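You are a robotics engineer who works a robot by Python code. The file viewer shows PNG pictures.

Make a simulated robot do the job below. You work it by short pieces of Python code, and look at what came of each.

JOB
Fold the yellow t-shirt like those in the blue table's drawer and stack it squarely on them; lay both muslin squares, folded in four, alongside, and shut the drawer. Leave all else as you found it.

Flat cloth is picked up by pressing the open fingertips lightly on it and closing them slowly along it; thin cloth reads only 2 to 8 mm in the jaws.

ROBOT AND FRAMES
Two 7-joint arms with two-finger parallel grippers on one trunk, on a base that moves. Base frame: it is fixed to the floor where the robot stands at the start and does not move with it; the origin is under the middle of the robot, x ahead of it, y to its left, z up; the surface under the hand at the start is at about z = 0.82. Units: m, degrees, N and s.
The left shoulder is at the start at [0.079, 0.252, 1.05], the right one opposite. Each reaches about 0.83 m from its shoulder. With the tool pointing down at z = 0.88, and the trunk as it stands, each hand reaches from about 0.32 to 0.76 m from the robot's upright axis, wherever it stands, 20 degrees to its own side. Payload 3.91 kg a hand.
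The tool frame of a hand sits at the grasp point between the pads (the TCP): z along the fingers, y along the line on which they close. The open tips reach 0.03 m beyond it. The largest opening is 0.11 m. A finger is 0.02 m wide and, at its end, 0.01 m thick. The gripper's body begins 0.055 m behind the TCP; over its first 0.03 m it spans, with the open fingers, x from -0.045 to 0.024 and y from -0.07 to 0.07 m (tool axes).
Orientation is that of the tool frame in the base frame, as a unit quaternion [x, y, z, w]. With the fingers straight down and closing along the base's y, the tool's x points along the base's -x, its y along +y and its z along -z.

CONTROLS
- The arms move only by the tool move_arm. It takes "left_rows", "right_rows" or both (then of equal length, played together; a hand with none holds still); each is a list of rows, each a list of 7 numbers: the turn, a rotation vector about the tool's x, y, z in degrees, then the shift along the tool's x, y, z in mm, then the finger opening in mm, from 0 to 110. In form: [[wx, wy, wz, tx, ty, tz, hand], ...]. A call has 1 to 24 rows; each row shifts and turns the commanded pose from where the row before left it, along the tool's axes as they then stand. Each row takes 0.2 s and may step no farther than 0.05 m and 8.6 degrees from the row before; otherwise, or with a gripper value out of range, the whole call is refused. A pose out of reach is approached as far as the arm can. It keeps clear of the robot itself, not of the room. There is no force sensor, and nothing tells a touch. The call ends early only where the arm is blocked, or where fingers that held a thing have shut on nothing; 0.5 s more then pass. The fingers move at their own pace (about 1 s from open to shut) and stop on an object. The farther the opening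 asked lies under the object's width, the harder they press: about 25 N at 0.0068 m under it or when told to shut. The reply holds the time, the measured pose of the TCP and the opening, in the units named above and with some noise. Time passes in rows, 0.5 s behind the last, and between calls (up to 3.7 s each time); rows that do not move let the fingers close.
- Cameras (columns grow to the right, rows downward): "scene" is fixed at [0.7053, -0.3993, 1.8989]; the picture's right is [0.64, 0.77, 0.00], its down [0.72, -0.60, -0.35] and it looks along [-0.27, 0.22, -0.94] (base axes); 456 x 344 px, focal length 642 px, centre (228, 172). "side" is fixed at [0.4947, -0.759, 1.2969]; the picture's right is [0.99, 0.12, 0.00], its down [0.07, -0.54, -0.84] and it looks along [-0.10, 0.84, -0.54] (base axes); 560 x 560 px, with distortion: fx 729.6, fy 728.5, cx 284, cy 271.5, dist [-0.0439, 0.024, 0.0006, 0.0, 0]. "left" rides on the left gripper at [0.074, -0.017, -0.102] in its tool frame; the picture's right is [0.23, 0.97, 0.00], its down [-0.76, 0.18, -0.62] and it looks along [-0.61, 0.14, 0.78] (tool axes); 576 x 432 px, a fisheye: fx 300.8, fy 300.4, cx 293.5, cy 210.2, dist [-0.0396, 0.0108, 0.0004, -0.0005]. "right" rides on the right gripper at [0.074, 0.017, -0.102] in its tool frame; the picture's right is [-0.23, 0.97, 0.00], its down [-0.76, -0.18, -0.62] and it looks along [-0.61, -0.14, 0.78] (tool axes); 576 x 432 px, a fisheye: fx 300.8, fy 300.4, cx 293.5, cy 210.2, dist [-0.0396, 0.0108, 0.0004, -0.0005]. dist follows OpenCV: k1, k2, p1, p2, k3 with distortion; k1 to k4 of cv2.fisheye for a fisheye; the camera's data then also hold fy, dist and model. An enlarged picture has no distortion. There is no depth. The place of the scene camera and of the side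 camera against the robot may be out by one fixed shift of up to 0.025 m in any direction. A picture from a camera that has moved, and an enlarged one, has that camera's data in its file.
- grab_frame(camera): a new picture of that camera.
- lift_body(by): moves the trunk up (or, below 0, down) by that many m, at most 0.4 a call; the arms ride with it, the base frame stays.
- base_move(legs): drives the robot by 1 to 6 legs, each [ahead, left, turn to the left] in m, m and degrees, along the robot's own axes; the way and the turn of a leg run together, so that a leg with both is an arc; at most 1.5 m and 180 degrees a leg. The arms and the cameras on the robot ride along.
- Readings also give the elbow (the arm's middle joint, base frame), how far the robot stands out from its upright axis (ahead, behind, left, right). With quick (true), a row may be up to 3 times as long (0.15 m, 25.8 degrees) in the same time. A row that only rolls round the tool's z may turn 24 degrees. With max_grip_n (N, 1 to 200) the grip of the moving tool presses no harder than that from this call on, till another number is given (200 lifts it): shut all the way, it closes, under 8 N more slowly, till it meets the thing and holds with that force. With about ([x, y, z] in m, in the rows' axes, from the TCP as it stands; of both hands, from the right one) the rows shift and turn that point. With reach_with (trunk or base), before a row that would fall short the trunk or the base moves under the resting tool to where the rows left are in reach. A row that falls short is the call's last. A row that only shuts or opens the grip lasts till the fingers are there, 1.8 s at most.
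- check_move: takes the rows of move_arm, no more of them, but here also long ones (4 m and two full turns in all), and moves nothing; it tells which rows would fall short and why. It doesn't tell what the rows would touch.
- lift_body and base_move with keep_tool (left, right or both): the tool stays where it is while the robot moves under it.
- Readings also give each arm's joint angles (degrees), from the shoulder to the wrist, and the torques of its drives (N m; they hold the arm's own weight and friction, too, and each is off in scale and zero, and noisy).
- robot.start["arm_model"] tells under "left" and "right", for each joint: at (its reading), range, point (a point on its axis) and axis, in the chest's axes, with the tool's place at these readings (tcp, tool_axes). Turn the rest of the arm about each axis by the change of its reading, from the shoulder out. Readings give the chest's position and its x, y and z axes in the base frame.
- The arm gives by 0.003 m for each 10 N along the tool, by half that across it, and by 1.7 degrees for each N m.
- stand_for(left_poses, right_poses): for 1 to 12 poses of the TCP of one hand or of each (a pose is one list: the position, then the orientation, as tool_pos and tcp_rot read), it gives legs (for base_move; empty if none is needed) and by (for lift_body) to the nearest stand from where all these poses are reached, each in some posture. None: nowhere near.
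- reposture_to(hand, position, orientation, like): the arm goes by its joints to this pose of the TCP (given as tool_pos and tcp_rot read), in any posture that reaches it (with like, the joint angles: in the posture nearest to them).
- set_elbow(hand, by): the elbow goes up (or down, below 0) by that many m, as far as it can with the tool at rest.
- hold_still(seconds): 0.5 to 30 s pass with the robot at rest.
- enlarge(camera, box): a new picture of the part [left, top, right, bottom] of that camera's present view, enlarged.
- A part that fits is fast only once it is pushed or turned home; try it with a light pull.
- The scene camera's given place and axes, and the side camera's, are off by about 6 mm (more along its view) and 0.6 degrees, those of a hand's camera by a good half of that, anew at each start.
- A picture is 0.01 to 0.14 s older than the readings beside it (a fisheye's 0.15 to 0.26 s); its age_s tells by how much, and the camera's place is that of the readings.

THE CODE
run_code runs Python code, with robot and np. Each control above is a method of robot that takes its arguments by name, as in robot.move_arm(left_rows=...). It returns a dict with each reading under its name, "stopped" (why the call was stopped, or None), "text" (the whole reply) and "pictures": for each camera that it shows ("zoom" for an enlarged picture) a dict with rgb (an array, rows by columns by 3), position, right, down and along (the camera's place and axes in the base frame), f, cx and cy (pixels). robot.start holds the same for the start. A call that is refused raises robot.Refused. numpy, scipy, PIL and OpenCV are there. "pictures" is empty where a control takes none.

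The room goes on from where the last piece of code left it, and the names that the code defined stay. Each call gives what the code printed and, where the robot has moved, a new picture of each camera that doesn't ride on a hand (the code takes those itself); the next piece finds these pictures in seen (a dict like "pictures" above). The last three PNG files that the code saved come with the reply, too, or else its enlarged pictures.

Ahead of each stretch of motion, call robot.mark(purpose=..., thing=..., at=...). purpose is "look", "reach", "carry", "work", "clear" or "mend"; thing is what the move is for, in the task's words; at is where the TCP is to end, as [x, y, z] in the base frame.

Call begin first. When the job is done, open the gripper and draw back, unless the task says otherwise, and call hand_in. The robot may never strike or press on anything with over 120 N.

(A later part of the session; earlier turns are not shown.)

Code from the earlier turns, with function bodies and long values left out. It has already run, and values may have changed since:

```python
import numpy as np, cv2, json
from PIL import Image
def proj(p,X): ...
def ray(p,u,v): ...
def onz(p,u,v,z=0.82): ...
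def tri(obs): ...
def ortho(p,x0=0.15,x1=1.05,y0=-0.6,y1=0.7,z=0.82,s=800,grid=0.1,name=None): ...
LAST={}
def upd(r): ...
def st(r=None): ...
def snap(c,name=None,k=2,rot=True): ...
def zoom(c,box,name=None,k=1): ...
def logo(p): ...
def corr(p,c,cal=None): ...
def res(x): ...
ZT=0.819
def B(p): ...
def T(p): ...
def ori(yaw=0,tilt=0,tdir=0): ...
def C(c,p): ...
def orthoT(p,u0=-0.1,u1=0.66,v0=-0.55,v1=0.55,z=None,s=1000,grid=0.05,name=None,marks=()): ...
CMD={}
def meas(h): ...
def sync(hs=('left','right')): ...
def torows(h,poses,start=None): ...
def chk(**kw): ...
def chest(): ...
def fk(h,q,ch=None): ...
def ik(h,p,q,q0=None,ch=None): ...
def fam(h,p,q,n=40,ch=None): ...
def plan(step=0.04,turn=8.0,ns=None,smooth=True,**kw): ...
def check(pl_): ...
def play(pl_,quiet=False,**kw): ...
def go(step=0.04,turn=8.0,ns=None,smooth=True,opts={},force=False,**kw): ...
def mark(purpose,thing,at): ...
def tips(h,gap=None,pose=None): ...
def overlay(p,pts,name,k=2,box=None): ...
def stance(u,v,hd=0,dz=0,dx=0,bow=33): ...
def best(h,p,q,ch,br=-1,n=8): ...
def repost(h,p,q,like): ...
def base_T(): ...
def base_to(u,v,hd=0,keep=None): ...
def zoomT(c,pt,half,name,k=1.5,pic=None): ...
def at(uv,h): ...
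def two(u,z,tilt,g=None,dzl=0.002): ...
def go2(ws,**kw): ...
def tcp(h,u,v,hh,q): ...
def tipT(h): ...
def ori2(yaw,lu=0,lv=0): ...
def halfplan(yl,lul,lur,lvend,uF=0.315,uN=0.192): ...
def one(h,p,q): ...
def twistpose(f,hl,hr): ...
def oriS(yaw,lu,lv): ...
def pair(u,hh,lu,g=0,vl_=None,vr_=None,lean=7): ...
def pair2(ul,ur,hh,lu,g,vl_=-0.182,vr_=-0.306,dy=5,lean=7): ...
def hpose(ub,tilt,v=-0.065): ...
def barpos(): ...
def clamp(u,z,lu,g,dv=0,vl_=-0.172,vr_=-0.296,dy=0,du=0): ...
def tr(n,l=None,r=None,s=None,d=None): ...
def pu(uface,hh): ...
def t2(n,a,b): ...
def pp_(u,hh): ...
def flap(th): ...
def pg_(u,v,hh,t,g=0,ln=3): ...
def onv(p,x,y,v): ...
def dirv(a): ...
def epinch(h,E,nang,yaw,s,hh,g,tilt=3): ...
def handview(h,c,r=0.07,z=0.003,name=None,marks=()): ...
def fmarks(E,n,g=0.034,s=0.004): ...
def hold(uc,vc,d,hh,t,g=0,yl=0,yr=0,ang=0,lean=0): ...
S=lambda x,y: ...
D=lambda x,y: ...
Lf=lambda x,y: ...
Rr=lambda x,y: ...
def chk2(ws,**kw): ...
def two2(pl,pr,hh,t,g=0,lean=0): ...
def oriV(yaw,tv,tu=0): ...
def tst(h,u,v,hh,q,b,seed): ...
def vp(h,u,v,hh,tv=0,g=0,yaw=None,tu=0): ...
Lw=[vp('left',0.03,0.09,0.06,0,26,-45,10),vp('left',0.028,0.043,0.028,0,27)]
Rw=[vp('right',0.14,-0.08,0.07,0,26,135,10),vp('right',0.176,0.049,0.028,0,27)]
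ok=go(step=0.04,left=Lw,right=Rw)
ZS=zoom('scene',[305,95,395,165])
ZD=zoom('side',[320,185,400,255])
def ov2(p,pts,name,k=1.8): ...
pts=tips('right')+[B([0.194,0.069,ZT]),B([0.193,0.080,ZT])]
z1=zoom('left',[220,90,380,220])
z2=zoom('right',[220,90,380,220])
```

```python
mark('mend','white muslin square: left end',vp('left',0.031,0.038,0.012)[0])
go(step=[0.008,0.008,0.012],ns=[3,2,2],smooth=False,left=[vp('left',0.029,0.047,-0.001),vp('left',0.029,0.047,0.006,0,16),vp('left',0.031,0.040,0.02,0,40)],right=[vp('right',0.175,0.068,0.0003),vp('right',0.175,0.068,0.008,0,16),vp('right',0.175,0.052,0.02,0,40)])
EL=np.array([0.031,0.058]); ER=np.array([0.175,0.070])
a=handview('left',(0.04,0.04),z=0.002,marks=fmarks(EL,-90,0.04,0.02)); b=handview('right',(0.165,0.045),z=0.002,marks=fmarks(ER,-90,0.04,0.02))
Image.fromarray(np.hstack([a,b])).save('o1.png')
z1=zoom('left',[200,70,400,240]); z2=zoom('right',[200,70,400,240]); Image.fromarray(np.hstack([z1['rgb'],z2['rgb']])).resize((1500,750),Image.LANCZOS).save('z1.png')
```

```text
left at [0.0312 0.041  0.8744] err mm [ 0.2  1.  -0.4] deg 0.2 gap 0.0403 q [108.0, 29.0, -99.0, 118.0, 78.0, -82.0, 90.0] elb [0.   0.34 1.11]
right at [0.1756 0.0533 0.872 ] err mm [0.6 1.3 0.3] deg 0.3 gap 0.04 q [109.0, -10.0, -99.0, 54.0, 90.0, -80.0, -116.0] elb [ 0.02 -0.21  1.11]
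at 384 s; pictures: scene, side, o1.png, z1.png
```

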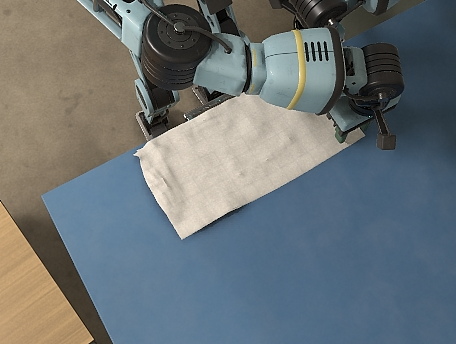

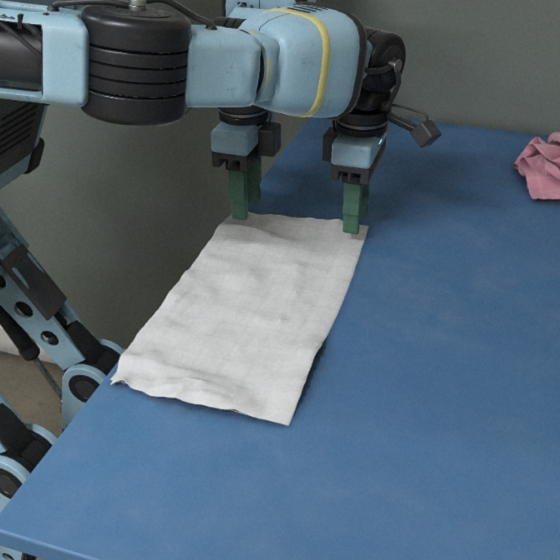

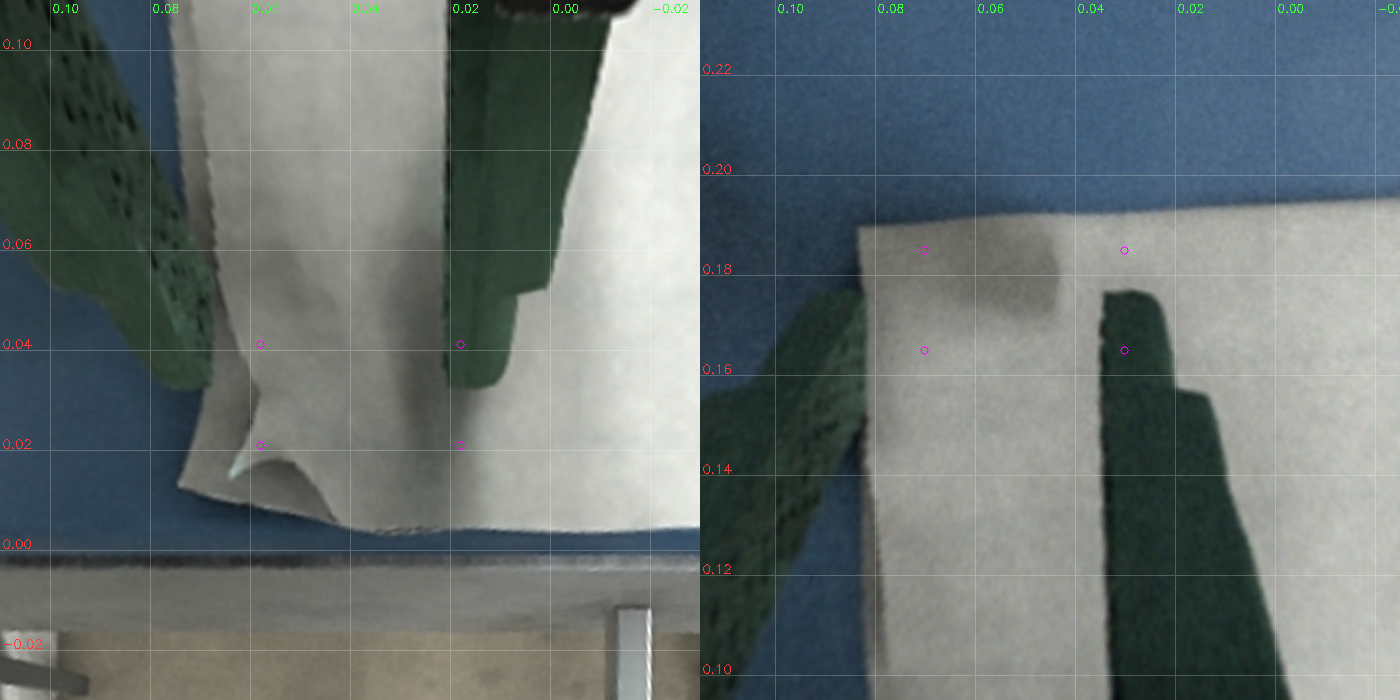

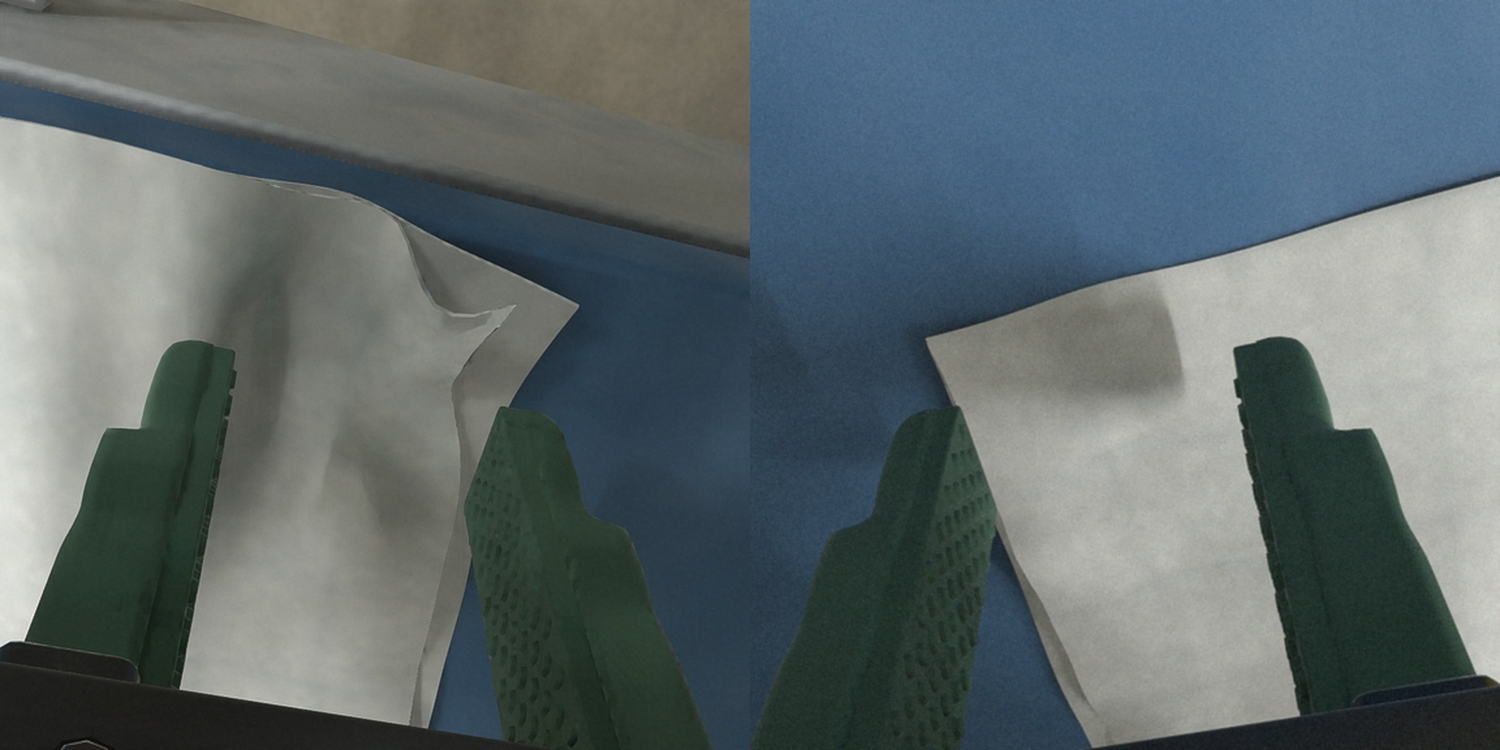

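```python
go(step=0.013,left=[vp('left',0.034,0.0335,-0.0043,0.6,40)],right=[vp('right',0.174,0.053,-0.0028,0.6,40)])
mark('work','white muslin square: pinch the left end',vp('left',0.034,0.016,0)[0])
go(step=0.006,ns=[4],smooth=False,left=[vp('left',0.034,0.0265,-0.0043,0.6,25)],right=[vp('right',0.174,0.046,-0.0028,0.6,25)])
z1=zoom('left',[200,70,400,240]); z2=zoom('right',[200,70,400,240]); Image.fromarray(np.hstack([z1['rgb'],z2['rgb']])).resize((1500,750),Image.LANCZOS).save('z1.png')
```

```text
left at [0.0345 0.0337 0.8545] err mm [0.5 0.6 4. ] deg 0.2 gap 0.04 q [106.0, 27.0, -100.0, 115.0, 76.0, -81.0, 90.0] elb [0.   0.33 1.1 ]
right at [0.1746 0.0537 0.854 ] err mm [0.6 1.  5.1] deg 0.3 gap 0.04 q [107.0, -10.0, -99.0, 53.0, 88.0, -78.0, -116.0] elb [ 0.02 -0.21  1.1 ]
left at [0.0343 0.0275 0.8545] err mm [0.3 1.3 4. ] deg 0.4 gap 0.0238 q [106.0, 26.0, -100.0, 114.0, 76.0, -82.0, 90.0] elb [0.01 0.33 1.1 ]
right at [0.1741 0.049  0.8539] err mm [0.1 3.3 5. ] deg 0.5 gap 0.0245 q [107.0, -9.0, -99.0, 55.0, 88.0, -78.0, -116.0] elb [ 0.02 -0.21  1.1 ]
at 385 s; pictures: scene, side, z1.png
```

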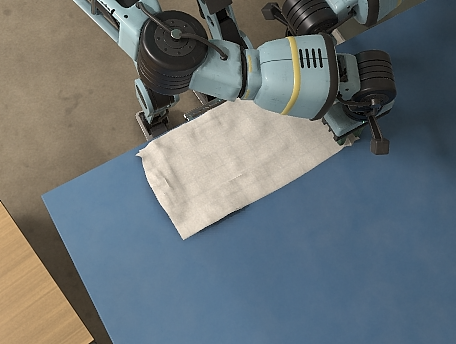

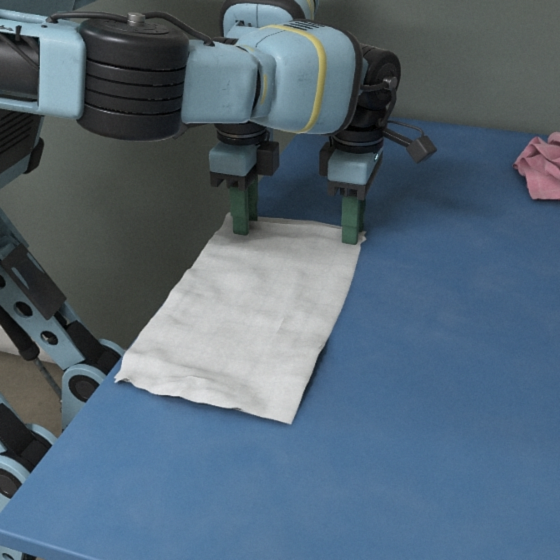

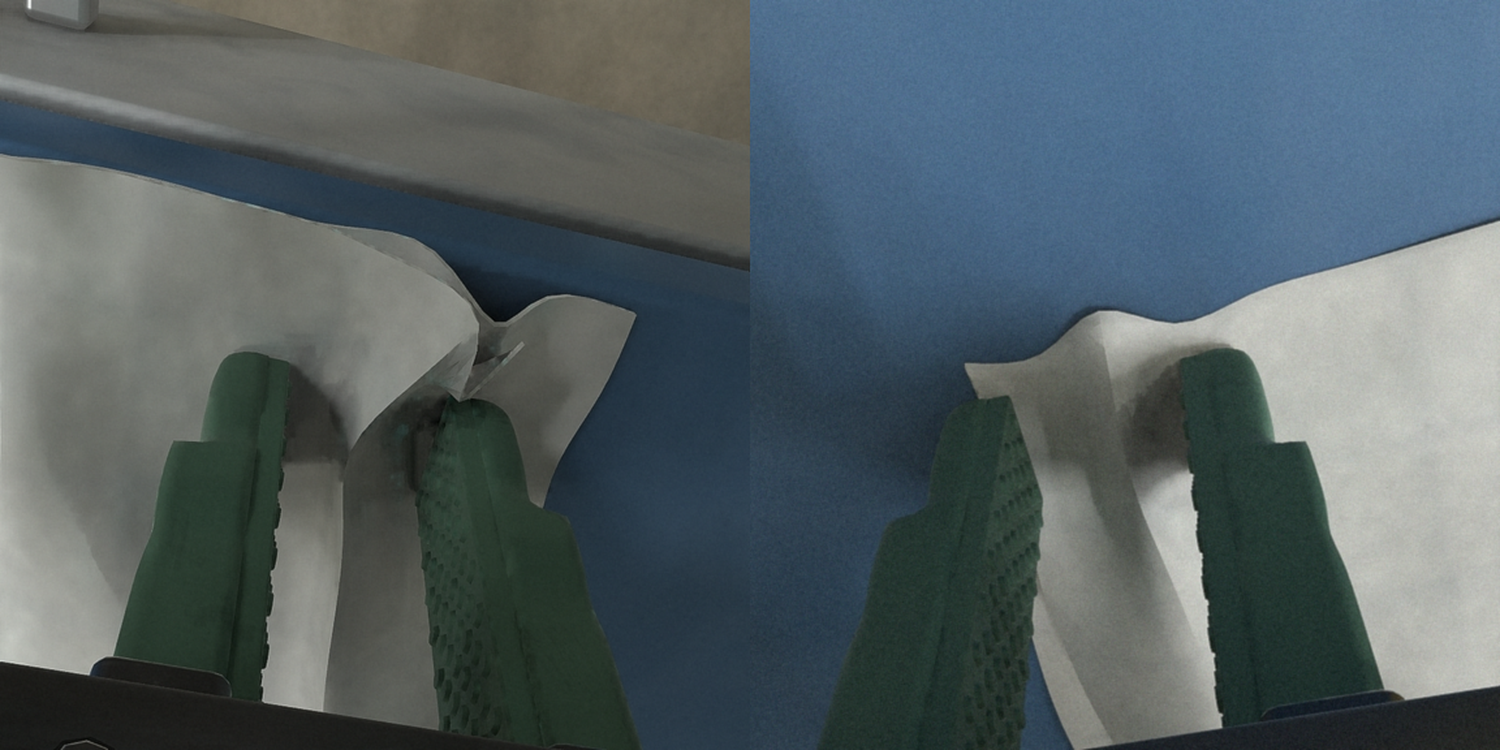

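```python
go(step=0.006,ns=[5,1],smooth=False,left=[vp('left',0.034,0.0165,-0.003,0.6,0),(None,None,0)],right=[vp('right',0.174,0.036,-0.0015,0.6,0),(None,None,0)])
if min(LAST['left_finger_gap'],LAST['right_finger_gap'])>0.001:
    mark('work','white muslin square: fold in four',vp('left',0.037,-0.27,0.015,25)[0])
    go(step=[0.018,0.026],left=[vp('left',0.034,0.012,0.035,3),vp('left',0.035,-0.025,0.095,10)],right=[vp('right',0.175,0.028,0.035,3),vp('right',0.177,-0.015,0.095,10)])
    PL7=snap('left','l.png'); PR7=snap('right','r.png')
    orthoT(C('scene',snap('scene')),-0.05,0.30,-0.40,0.12,s=1800,z=ZT+0.003,grid=0.05,name='o1.png');
```

```text
left at [0.035  0.0174 0.8544] err mm [1.  1.2 2.6] deg 0.2 gap 0.0047 q [106.0, 24.0, -99.0, 113.0, 77.0, -82.0, 91.0] elb [0.01 0.32 1.1 ]
right at [0.1741 0.0389 0.8541] err mm [0.1 3.3 3.9] deg 0.2 gap 0.005 q [107.0, -7.0, -99.0, 57.0, 88.0, -78.0, -115.0] elb [ 0.02 -0.22  1.1 ]
left at [ 0.0356 -0.0296  0.9493] err mm [ 0.6  0.6 -0. ] deg 0.3 gap 0.0022 q [116.0, 12.0, -94.0, 106.0, 91.0, -96.0, 95.0] elb [0.03 0.25 1.16]
right at [ 0.1776 -0.0195  0.947 ] err mm [0.6 0.7 0.8] deg 0.4 gap 0.0018 q [114.0, 10.0, -92.0, 77.0, 93.0, -79.0, -113.0] elb [ 0.03 -0.32  1.15]
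at 389 s; pictures: scene, side, l.png, r.png, o1.png
```

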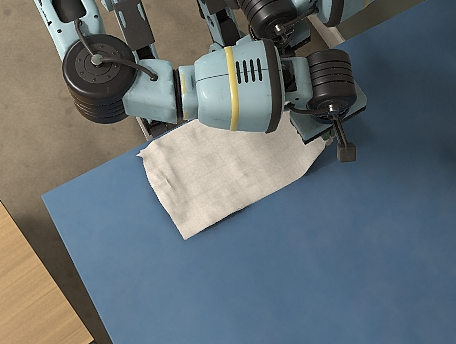

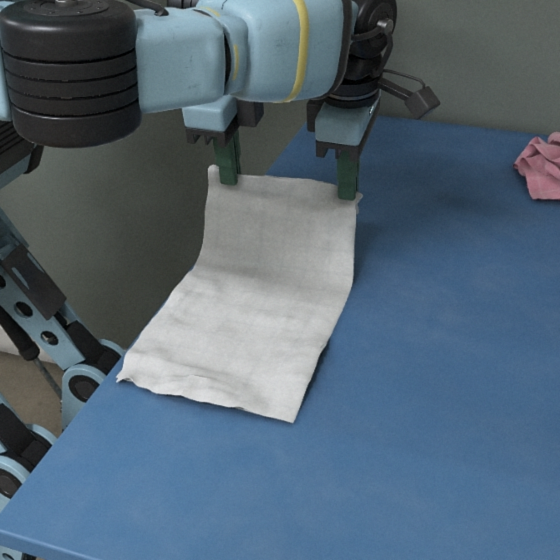

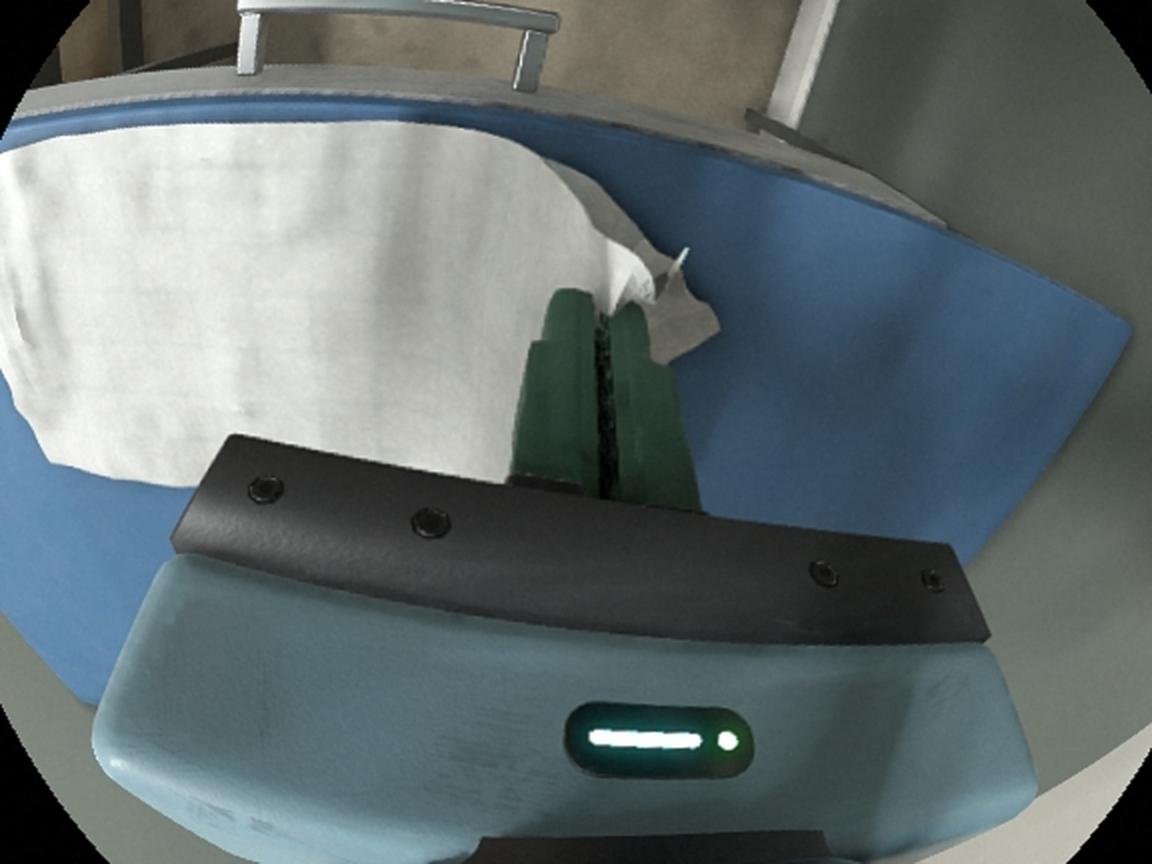

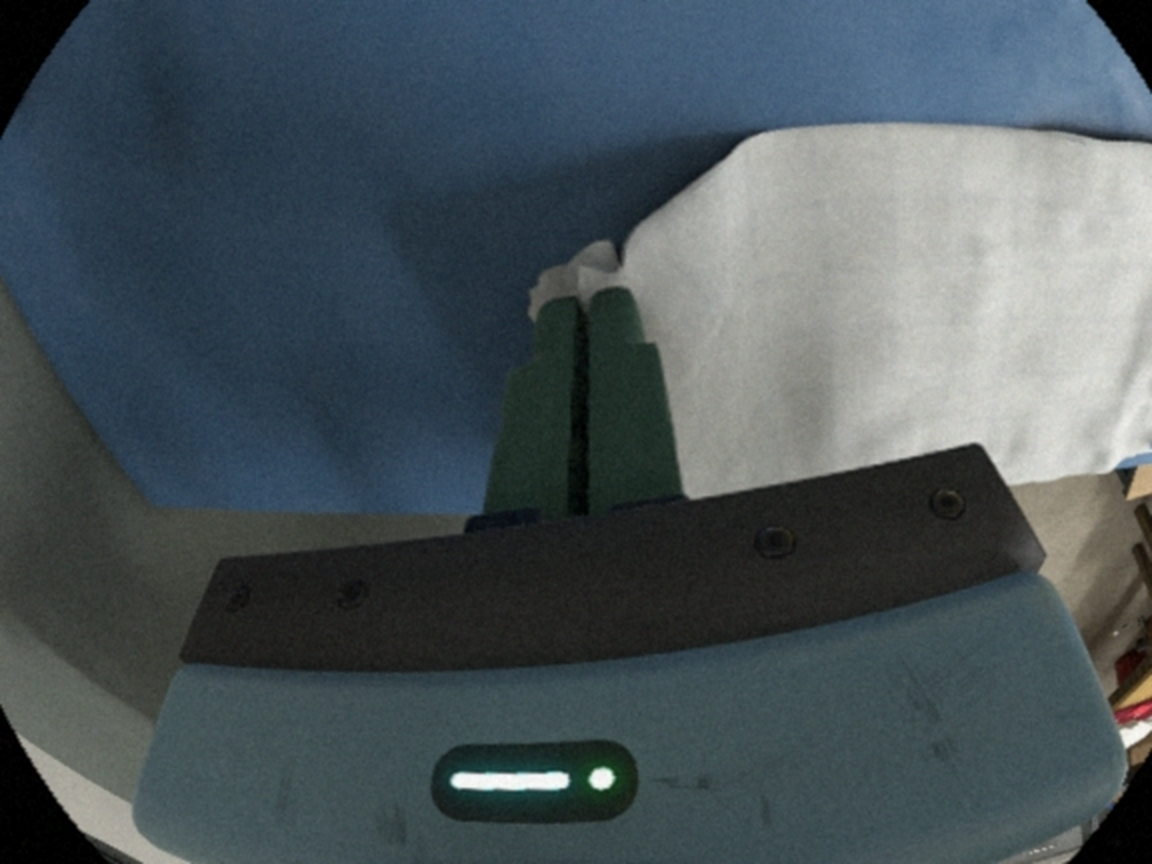

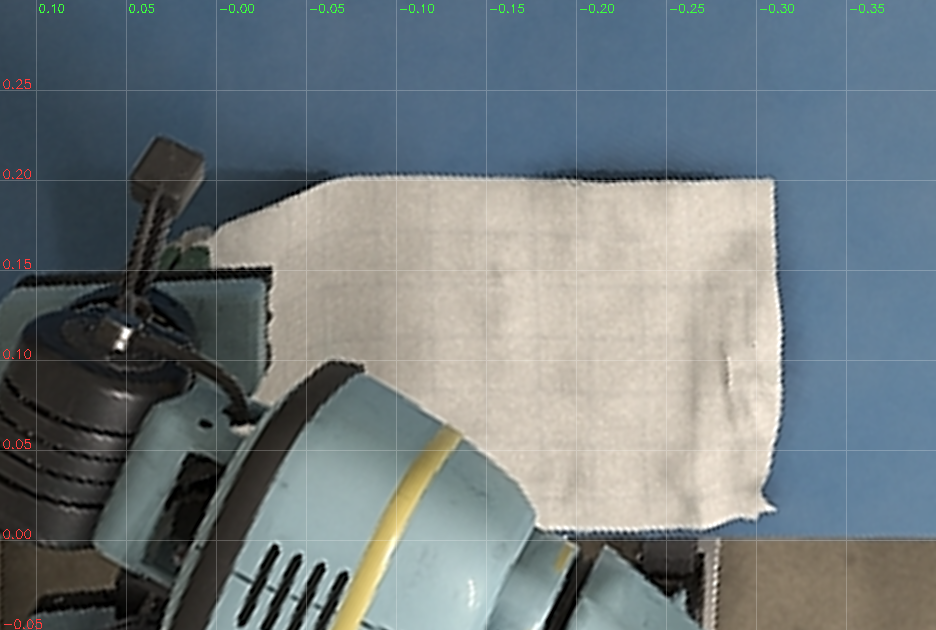

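```python
import linecache
ps=C('scene',snap('scene')); 
a=orthoT(ps,-0.1,0.45,-0.55,0.3,s=1000,name='a.png')
snap('side','b.png',1.6)
l=snap('left')['rgb']; r=snap('right')['rgb']
Image.fromarray(np.hstack([l,r])).save('c.png')
st(); print(tipT('left'),tipT('right'),base_T())
```

```text
t 388.4 stopped None base [-0.0679, 0.0977, -10.6] chest [-0.0255, 0.0897, 1.1622] trunk [-0.416, 0.098]
  left [0.326, 0.0399, 0.9493] [0.087, 0.992, 0.089, 0.007] gap 0.0022 q [115.8, 11.5, -93.7, 106.1, 90.6, -96.5, 95.0] elbow [0.371, 0.3111, 1.1558]
  right [0.4675, 0.0247, 0.947] [0.992, -0.091, 0.006, -0.086] gap 0.0018 q [113.8, 9.8, -91.6, 77.1, 93.2, -78.9, -113.2] elbow [0.269, -0.248, 1.146]
[ 0.0355335  -0.02422763  0.09497839] [ 0.17746615 -0.01431256  0.09574602] [-0.36231232 -0.04243057 -0.4       ]
at 389 s; pictures: a.png, b.png, c.png
```

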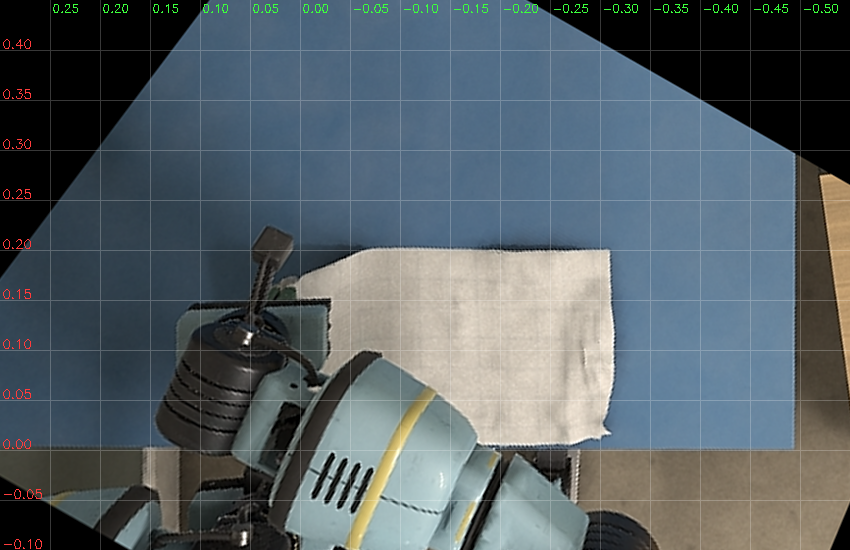

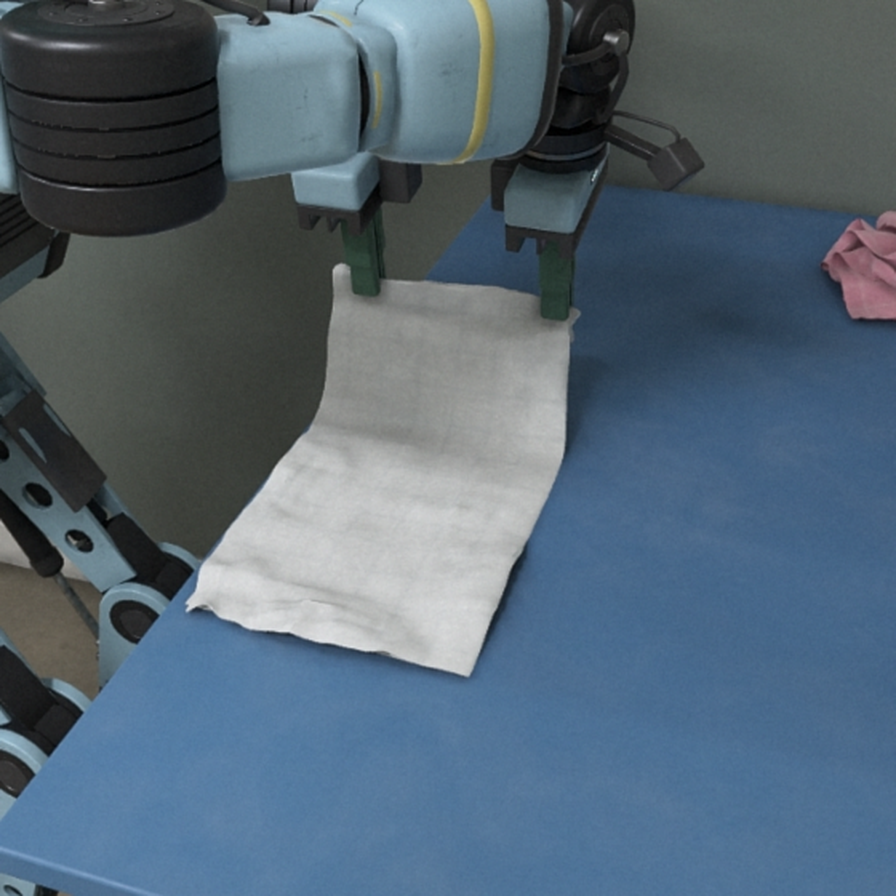

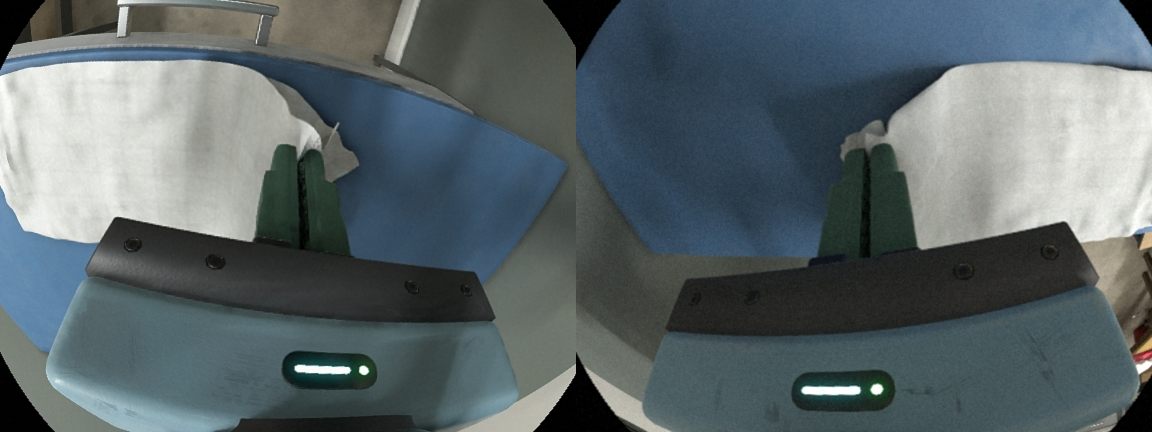

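```python
for bv in(-0.213,-0.24,-0.27):
    for tv in(22,28,33):
        b=(-0.363,bv,0)
        print(bv,tv,tst('left',0.037,-0.265,0.015,oriV(0,tv),b,LAST['left_joint angles']),tst('right',0.183,-0.265,0.015,oriV(180,tv),b,LAST['right_joint angles']))
    print('  wipe',tst('left',0.037,-0.30,0.025,oriV(0,25),b,LAST['left_joint angles']),tst('right',0.183,-0.30,0.025,oriV(180,25),b,LAST['right_joint angles']))
print(robot.start['arm_model']['left'])
```

```text
-0.213 22 (np.float64(0.0), [110, -10, -103, 80, 87, -100, 91], [0.01, -0.05, 1.11]) (np.float64(0.0), [103, 27, -90, 84, 92, -65, -126], [-0.0, -0.59, 1.08])
-0.213 28 (np.float64(0.0), [109, -14, -105, 75, 88, -104, 90], [0.01, -0.07, 1.11]) (np.float64(0.0), [100, 30, -88, 85, 94, -61, -130], [-0.01, -0.6, 1.07])
-0.213 33 (np.float64(0.0), [109, -18, -106, 70, 88, -108, 89], [-0.0, -0.09, 1.11]) (np.float64(0.0), [97, 32, -85, 85, 97, -59, -134], [-0.02, -0.61, 1.06])
  wipe (np.float64(0.0), [110, -18, -103, 69, 88, -103, 88], [-0.0, -0.09, 1.11]) (np.float64(0.0), [102, 33, -88, 87, 95, -64, -130], [-0.02, -0.62, 1.08])
-0.24 22 (np.float64(0.0), [110, -5, -103, 86, 86, -99, 93], [0.02, -0.05, 1.11]) (np.float64(0.0), [103, 23, -90, 82, 91, -64, -124], [0.0, -0.6, 1.08])
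-0.24 28 (np.float64(0.0), [110, -9, -105, 81, 87, -103, 92], [0.02, -0.07, 1.11]) (np.float64(0.0), [100, 26, -88, 83, 93, -61, -127], [-0.0, -0.61, 1.07])
-0.24 33 (np.float64(0.0), [109, -13, -106, 77, 88, -107, 91], [0.01, -0.09, 1.11]) (np.float64(0.0), [97, 28, -85, 84, 96, -58, -131], [-0.01, -0.62, 1.06])
  wipe (np.float64(0.0), [110, -13, -103, 76, 88, -103, 91], [0.01, -0.09, 1.12]) (np.float64(0.0), [102, 30, -88, 86, 94, -64, -128], [-0.01, -0.63, 1.08])
-0.27 22 (np.float64(0.0), [111, 0, -103, 92, 86, -99, 93], [0.03, -0.05, 1.12]) (np.float64(0.0), [103, 19, -91, 80, 91, -64, -122], [0.01, -0.6, 1.08])
-0.27 28 (np.float64(0.0), [111, -4, -105, 88, 87, -103, 93], [0.02, -0.07, 1.12]) (np.float64(0.0), [100, 22, -88, 81, 92, -60, -125], [0.0, -0.62, 1.07])
-0.27 33 (np.float64(0.0), [110, -8, -107, 83, 88, -106, 92], [0.02, -0.09, 1.11]) (np.float64(0.0), [98, 24, -86, 82, 94, -57, -129], [-0.0, -0.63, 1.06])
  wipe (np.float64(0.0), [111, -8, -103, 83, 88, -102, 92], [0.02, -0.09, 1.12]) (np.float64(0.0), [102, 26, -89, 84, 93, -63, -125], [-0.0, -0.64, 1.08])
{'at': [149.57, 15.27, -85.48, 96.03, -63.13, 98.1, -96.07], 'range': [[-66.0, 170.0], [-23.0, 147.0], [-147.0, 147.0], [2.0, 144.0], [-164.0, 164.0], [-115.0, 115.0], [-172.0, 172.0]], 'point': [[0.02, 0.182, 0.0], [0.02, 0.252, 0.0], [0.0688, 0.2783, 0.083], [0.1846, 0.3108, 0.2848], [0.2007, 0.2189, 0.3279], [0.2035, 0.0134, 0.365], [0.2335, 0.0133, 0.3189]], 'axis': [[0.0, -1.0, 0.0], [-0.8622, 0.0, 0.5065], [-0.4886, -0.2634, -0.8318], [0.8701, -0.076, -0.487], [-0.0134, 0.984, -0.1775], [0.8328, 0.1093, 0.5427], [-0.546, 0.0005, 0.8378]], 'slides': [False, False, False, False, False, False, False], 'tcp': [0.3072, 0.0133, 0.2058], 'tool_axes': [[-0.8378, -0.0036, -0.546], [-0.0028, 1.0, -0.0024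], [0.546, -0.0005, -0.8378]]}
at 389 s; pictures: none, as the robot has not moved
```

```python
mark('work','white muslin square: fold in four',vp('left',0.037,-0.265,0.015,28)[0])
b=base_T(); base_to(b[0],b[1]-0.182,b[2]); CMD['left'][2]=0; CMD['right'][2]=0
go(step=0.02,left=[vp('left',0.037,-0.232,0.062,21),vp('left',0.038,-0.245,0.038,27)],right=[vp('right',0.181,-0.228,0.062,21),vp('right',0.183,-0.245,0.038,27)])
ps=C('scene',snap('scene')); 
a=orthoT(ps,-0.05,0.3,-0.45,0.05,s=1800,name='a.png')
zoom('side',[90,170,400,450],'b.png',1.2)
l=snap('left')['rgb']; r=snap('right')['rgb']
Image.fromarray(np.hstack([l,r])).save('c.png')
```

```text
base [-0.362 -0.221  0.   ] None t 391.1 [array([ 0.036, -0.207,  0.949]), array([ 0.178, -0.196,  0.946])]
left at [ 0.0383 -0.2597  0.8896] err mm [ 0.3 -1.1  0.1] deg 0.3 gap 0.0022 q [115.0, -9.0, -106.0, 85.0, 92.0, -101.0, 93.0] elb [ 0.02 -0.05  1.14]
right at [ 0.1827 -0.2602  0.886 ] err mm [-0.3 -1.5 -0.4] deg 0.1 gap 0.0018 q [102.0, 26.0, -87.0, 86.0, 93.0, -63.0, -125.0] elb [ 0.   -0.6   1.08]
at 393 s; pictures: scene, side, a.png, b.png, c.png
```

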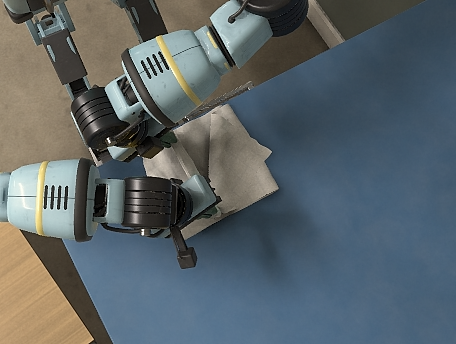

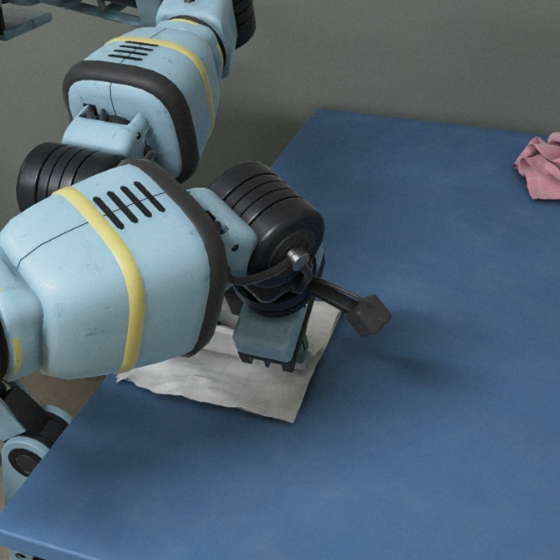

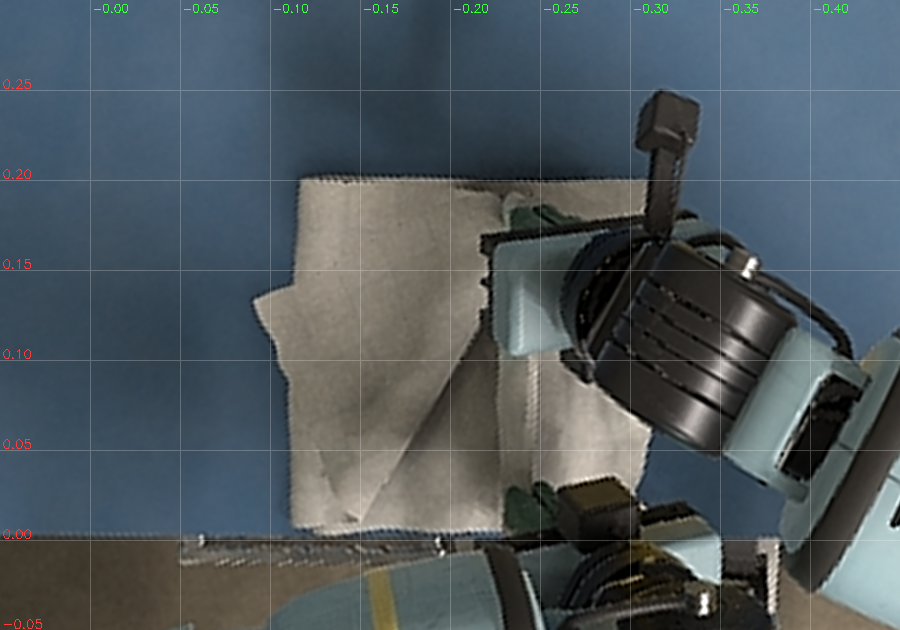

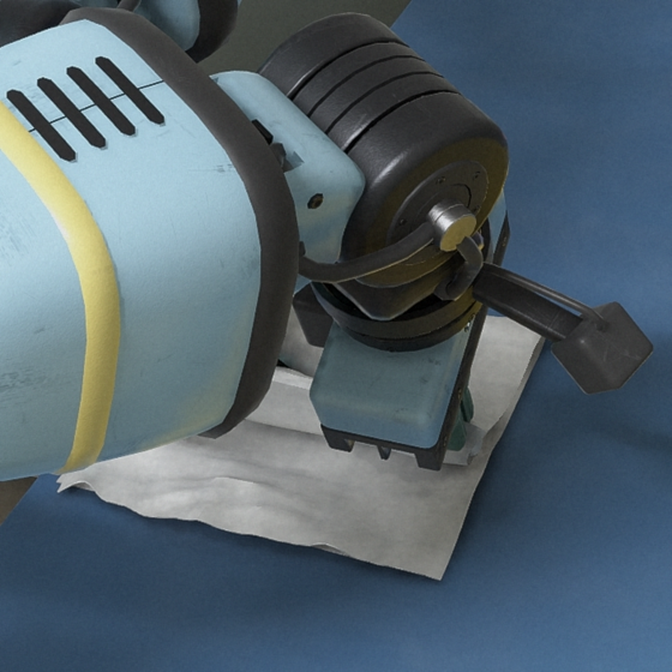

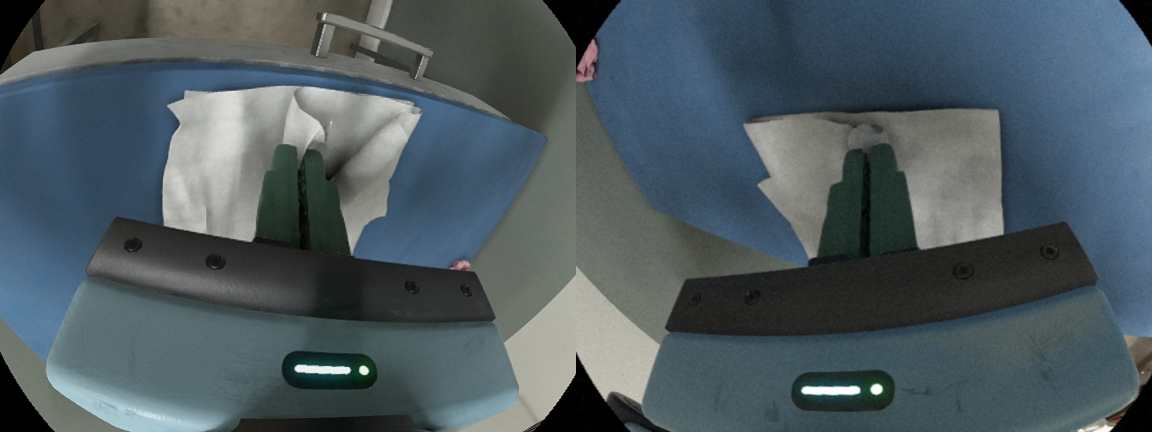

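```python
zoom('left',[150,60,440,260],'a.png',1.3); zoom('right',[150,70,440,260],'b.png',1.3); zoom('scene',[130,90,300,240],'c.png',1.5)
```

```text
at 393 s; pictures: a.png, b.png, c.png
```

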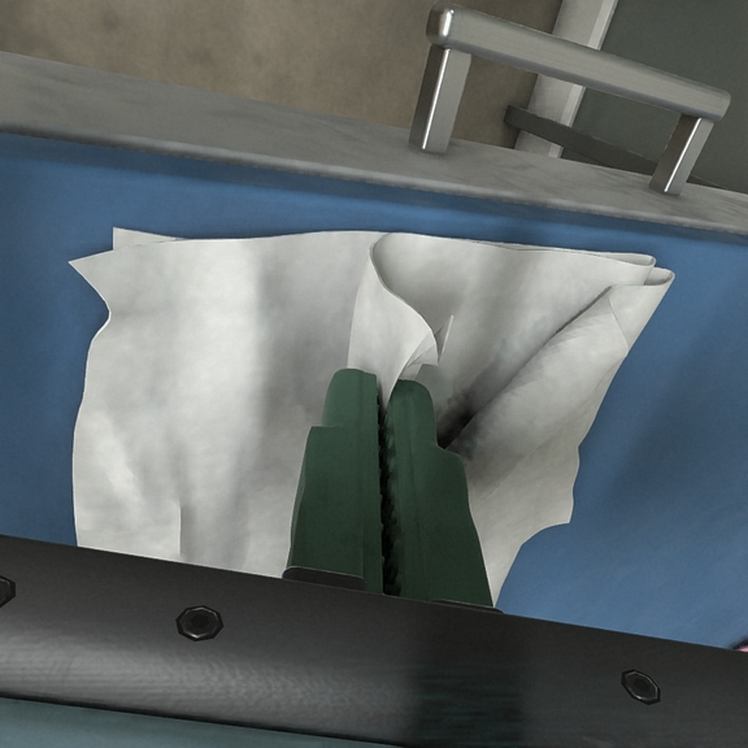

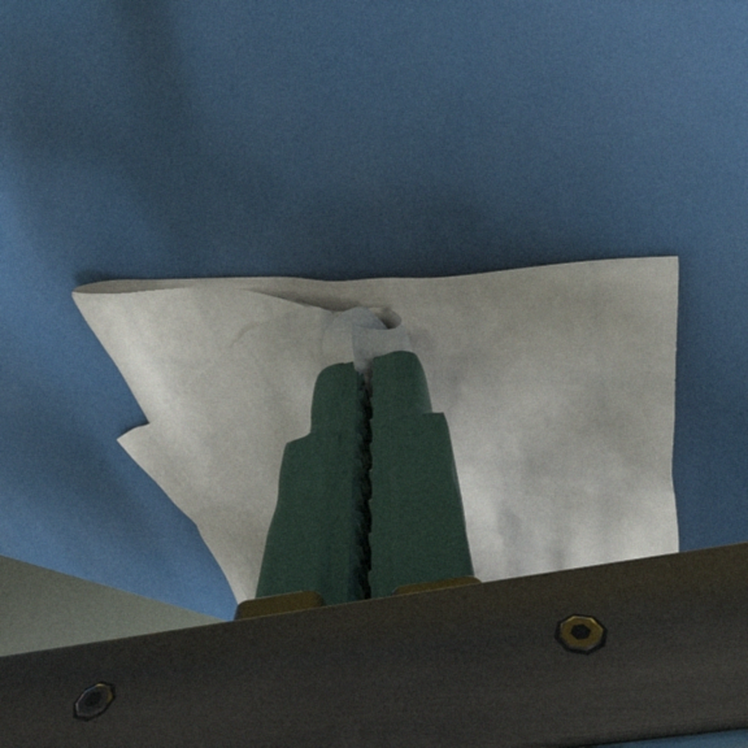

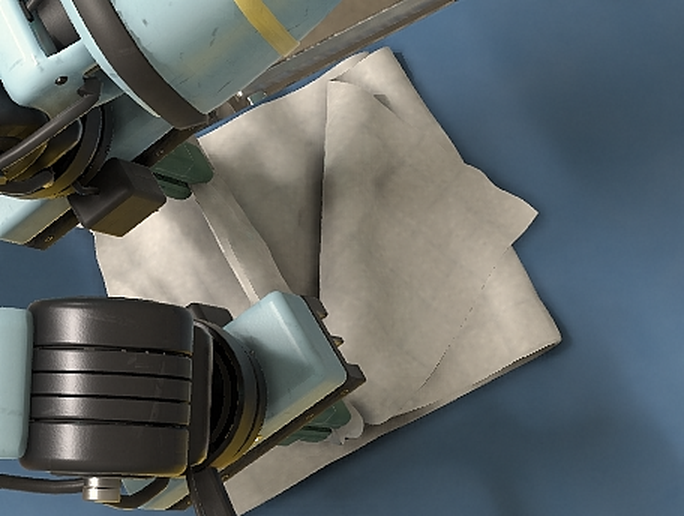

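```python
go(step=0.012,left=[vp('left',0.038,-0.263,0.016,32)],right=[vp('right',0.185,-0.263,0.016,32)])
mark('clear','white muslin square',vp('left',0.04,-0.30,0.06,18)[0])
go(step=[0.01,0.011,0.02],ns=[2,3,2],left=[vp('left',0.038,-0.264,0.019,32,17),vp('left',0.038,-0.293,0.021,28,17),vp('left',0.045,-0.303,0.06,18,22)],
   right=[vp('right',0.185,-0.264,0.020,32,17),vp('right',0.186,-0.293,0.023,28,17),vp('right',0.20,-0.315,0.065,18,22)])
ps=C('scene',snap('scene')); 
a=orthoT(ps,-0.05,0.3,-0.45,0.05,s=1800,name='a.png')
zoom('left',[150,60,440,260],'b.png',1.3); zoom('right',[130,70,420,260],'c.png',1.3)
```

```text
left at [ 0.0385 -0.2804  0.8663] err mm [ 0.5 -1.5  0.1] deg 0.2 gap 0.0022 q [111.0, -16.0, -109.0, 74.0, 92.0, -104.0, 90.0] elb [ 0.01 -0.09  1.12]
right at [ 0.1847 -0.2805  0.8631] err mm [-0.3 -1.6 -0. ] deg 0.2 gap 0.0018 q [97.0, 30.0, -85.0, 85.0, 95.0, -59.0, -132.0] elb [-0.01 -0.62  1.06]
left at [ 0.0449 -0.313   0.9135] err mm [-0.1 -0.7  0.2] deg 0.3 gap 0.023 q [110.0, -11.0, -95.0, 79.0, 86.0, -103.0, 91.0] elb [ 0.02 -0.07  1.12]
right at [ 0.1994 -0.325   0.9154] err mm [-0.6 -0.8  0.2] deg 0.2 gap 0.0227 q [107.0, 30.0, -88.0, 85.0, 94.0, -73.0, -127.0] elb [-0.   -0.62  1.11]
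at 397 s; pictures: scene, side, a.png, b.png, c.png
```

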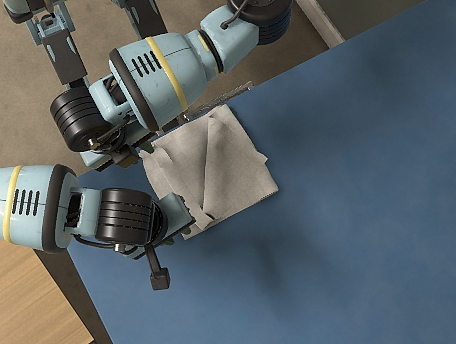

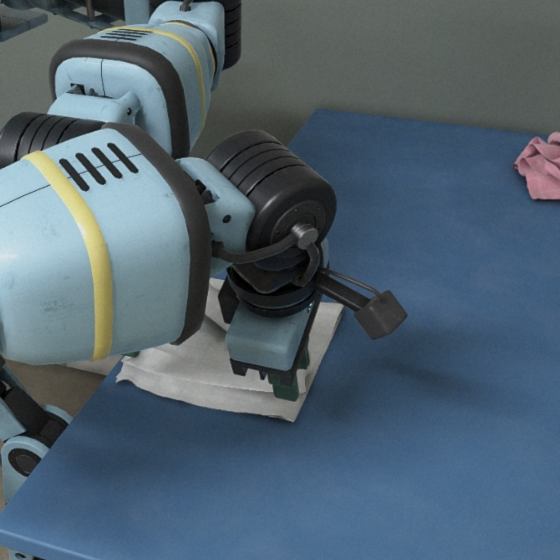

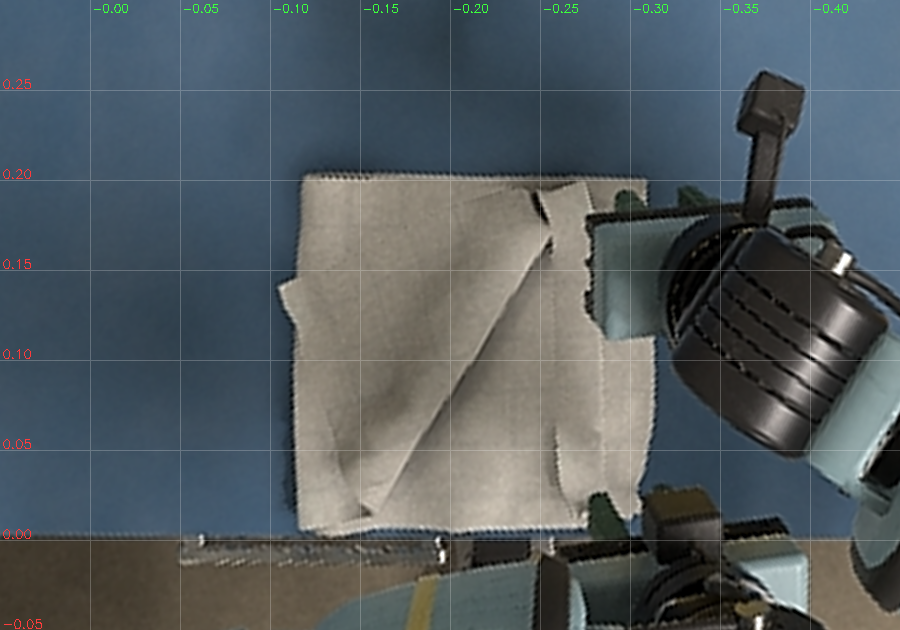

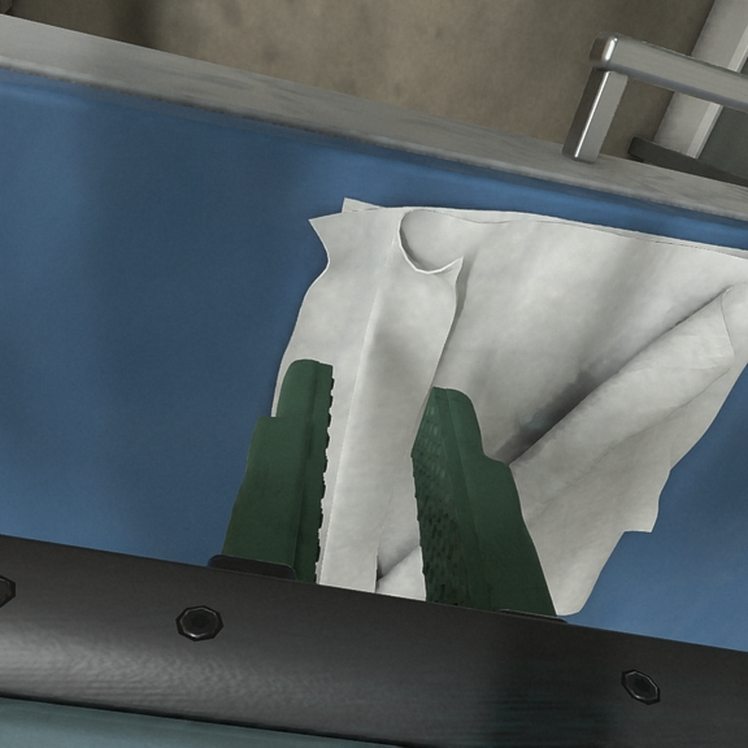

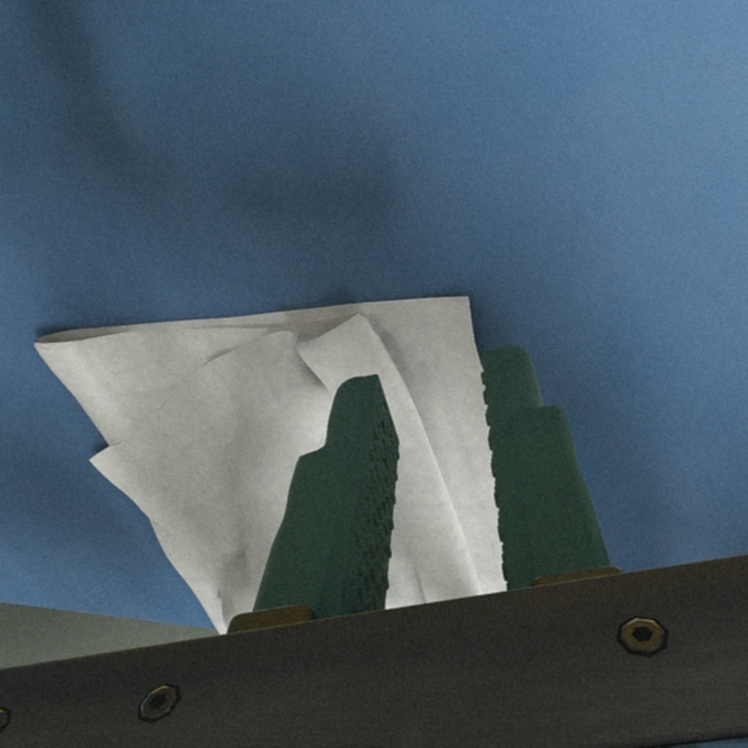

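```python
ZL=zoom('left',[150,60,440,260]); ZR=zoom('right',[130,70,420,260]); ZS=zoom('scene',[130,90,300,240])
k=1.3
pl,pr,psn=C('left',ZL),C('right',ZR),C('scene',ZS)
for nm,o in dict(corner=[(pl,657/k,531/k),(pr,90/k,458/k)],notch=[(pl,624/k,533/k),(pr,108/k,446/k)]).items():
    print(nm,tri(o))
zoom('left',[270,100,370,200],'a.png',1.3); zoom('left',[350,130,450,230],'b.png',1.3); zoom('scene',[140,130,230,240],'c.png',1.5)
```

```text
corner (array([ 0.41839499, -0.05107209,  0.82956029]), [0.0030886815904063105, 0.0030886815904061274])
notch (array([ 0.42076257, -0.06599386,  0.82585908]), [0.004513573336232311, 0.00451357333623247])
at 397 s; pictures: a.png, b.png, c.png
```

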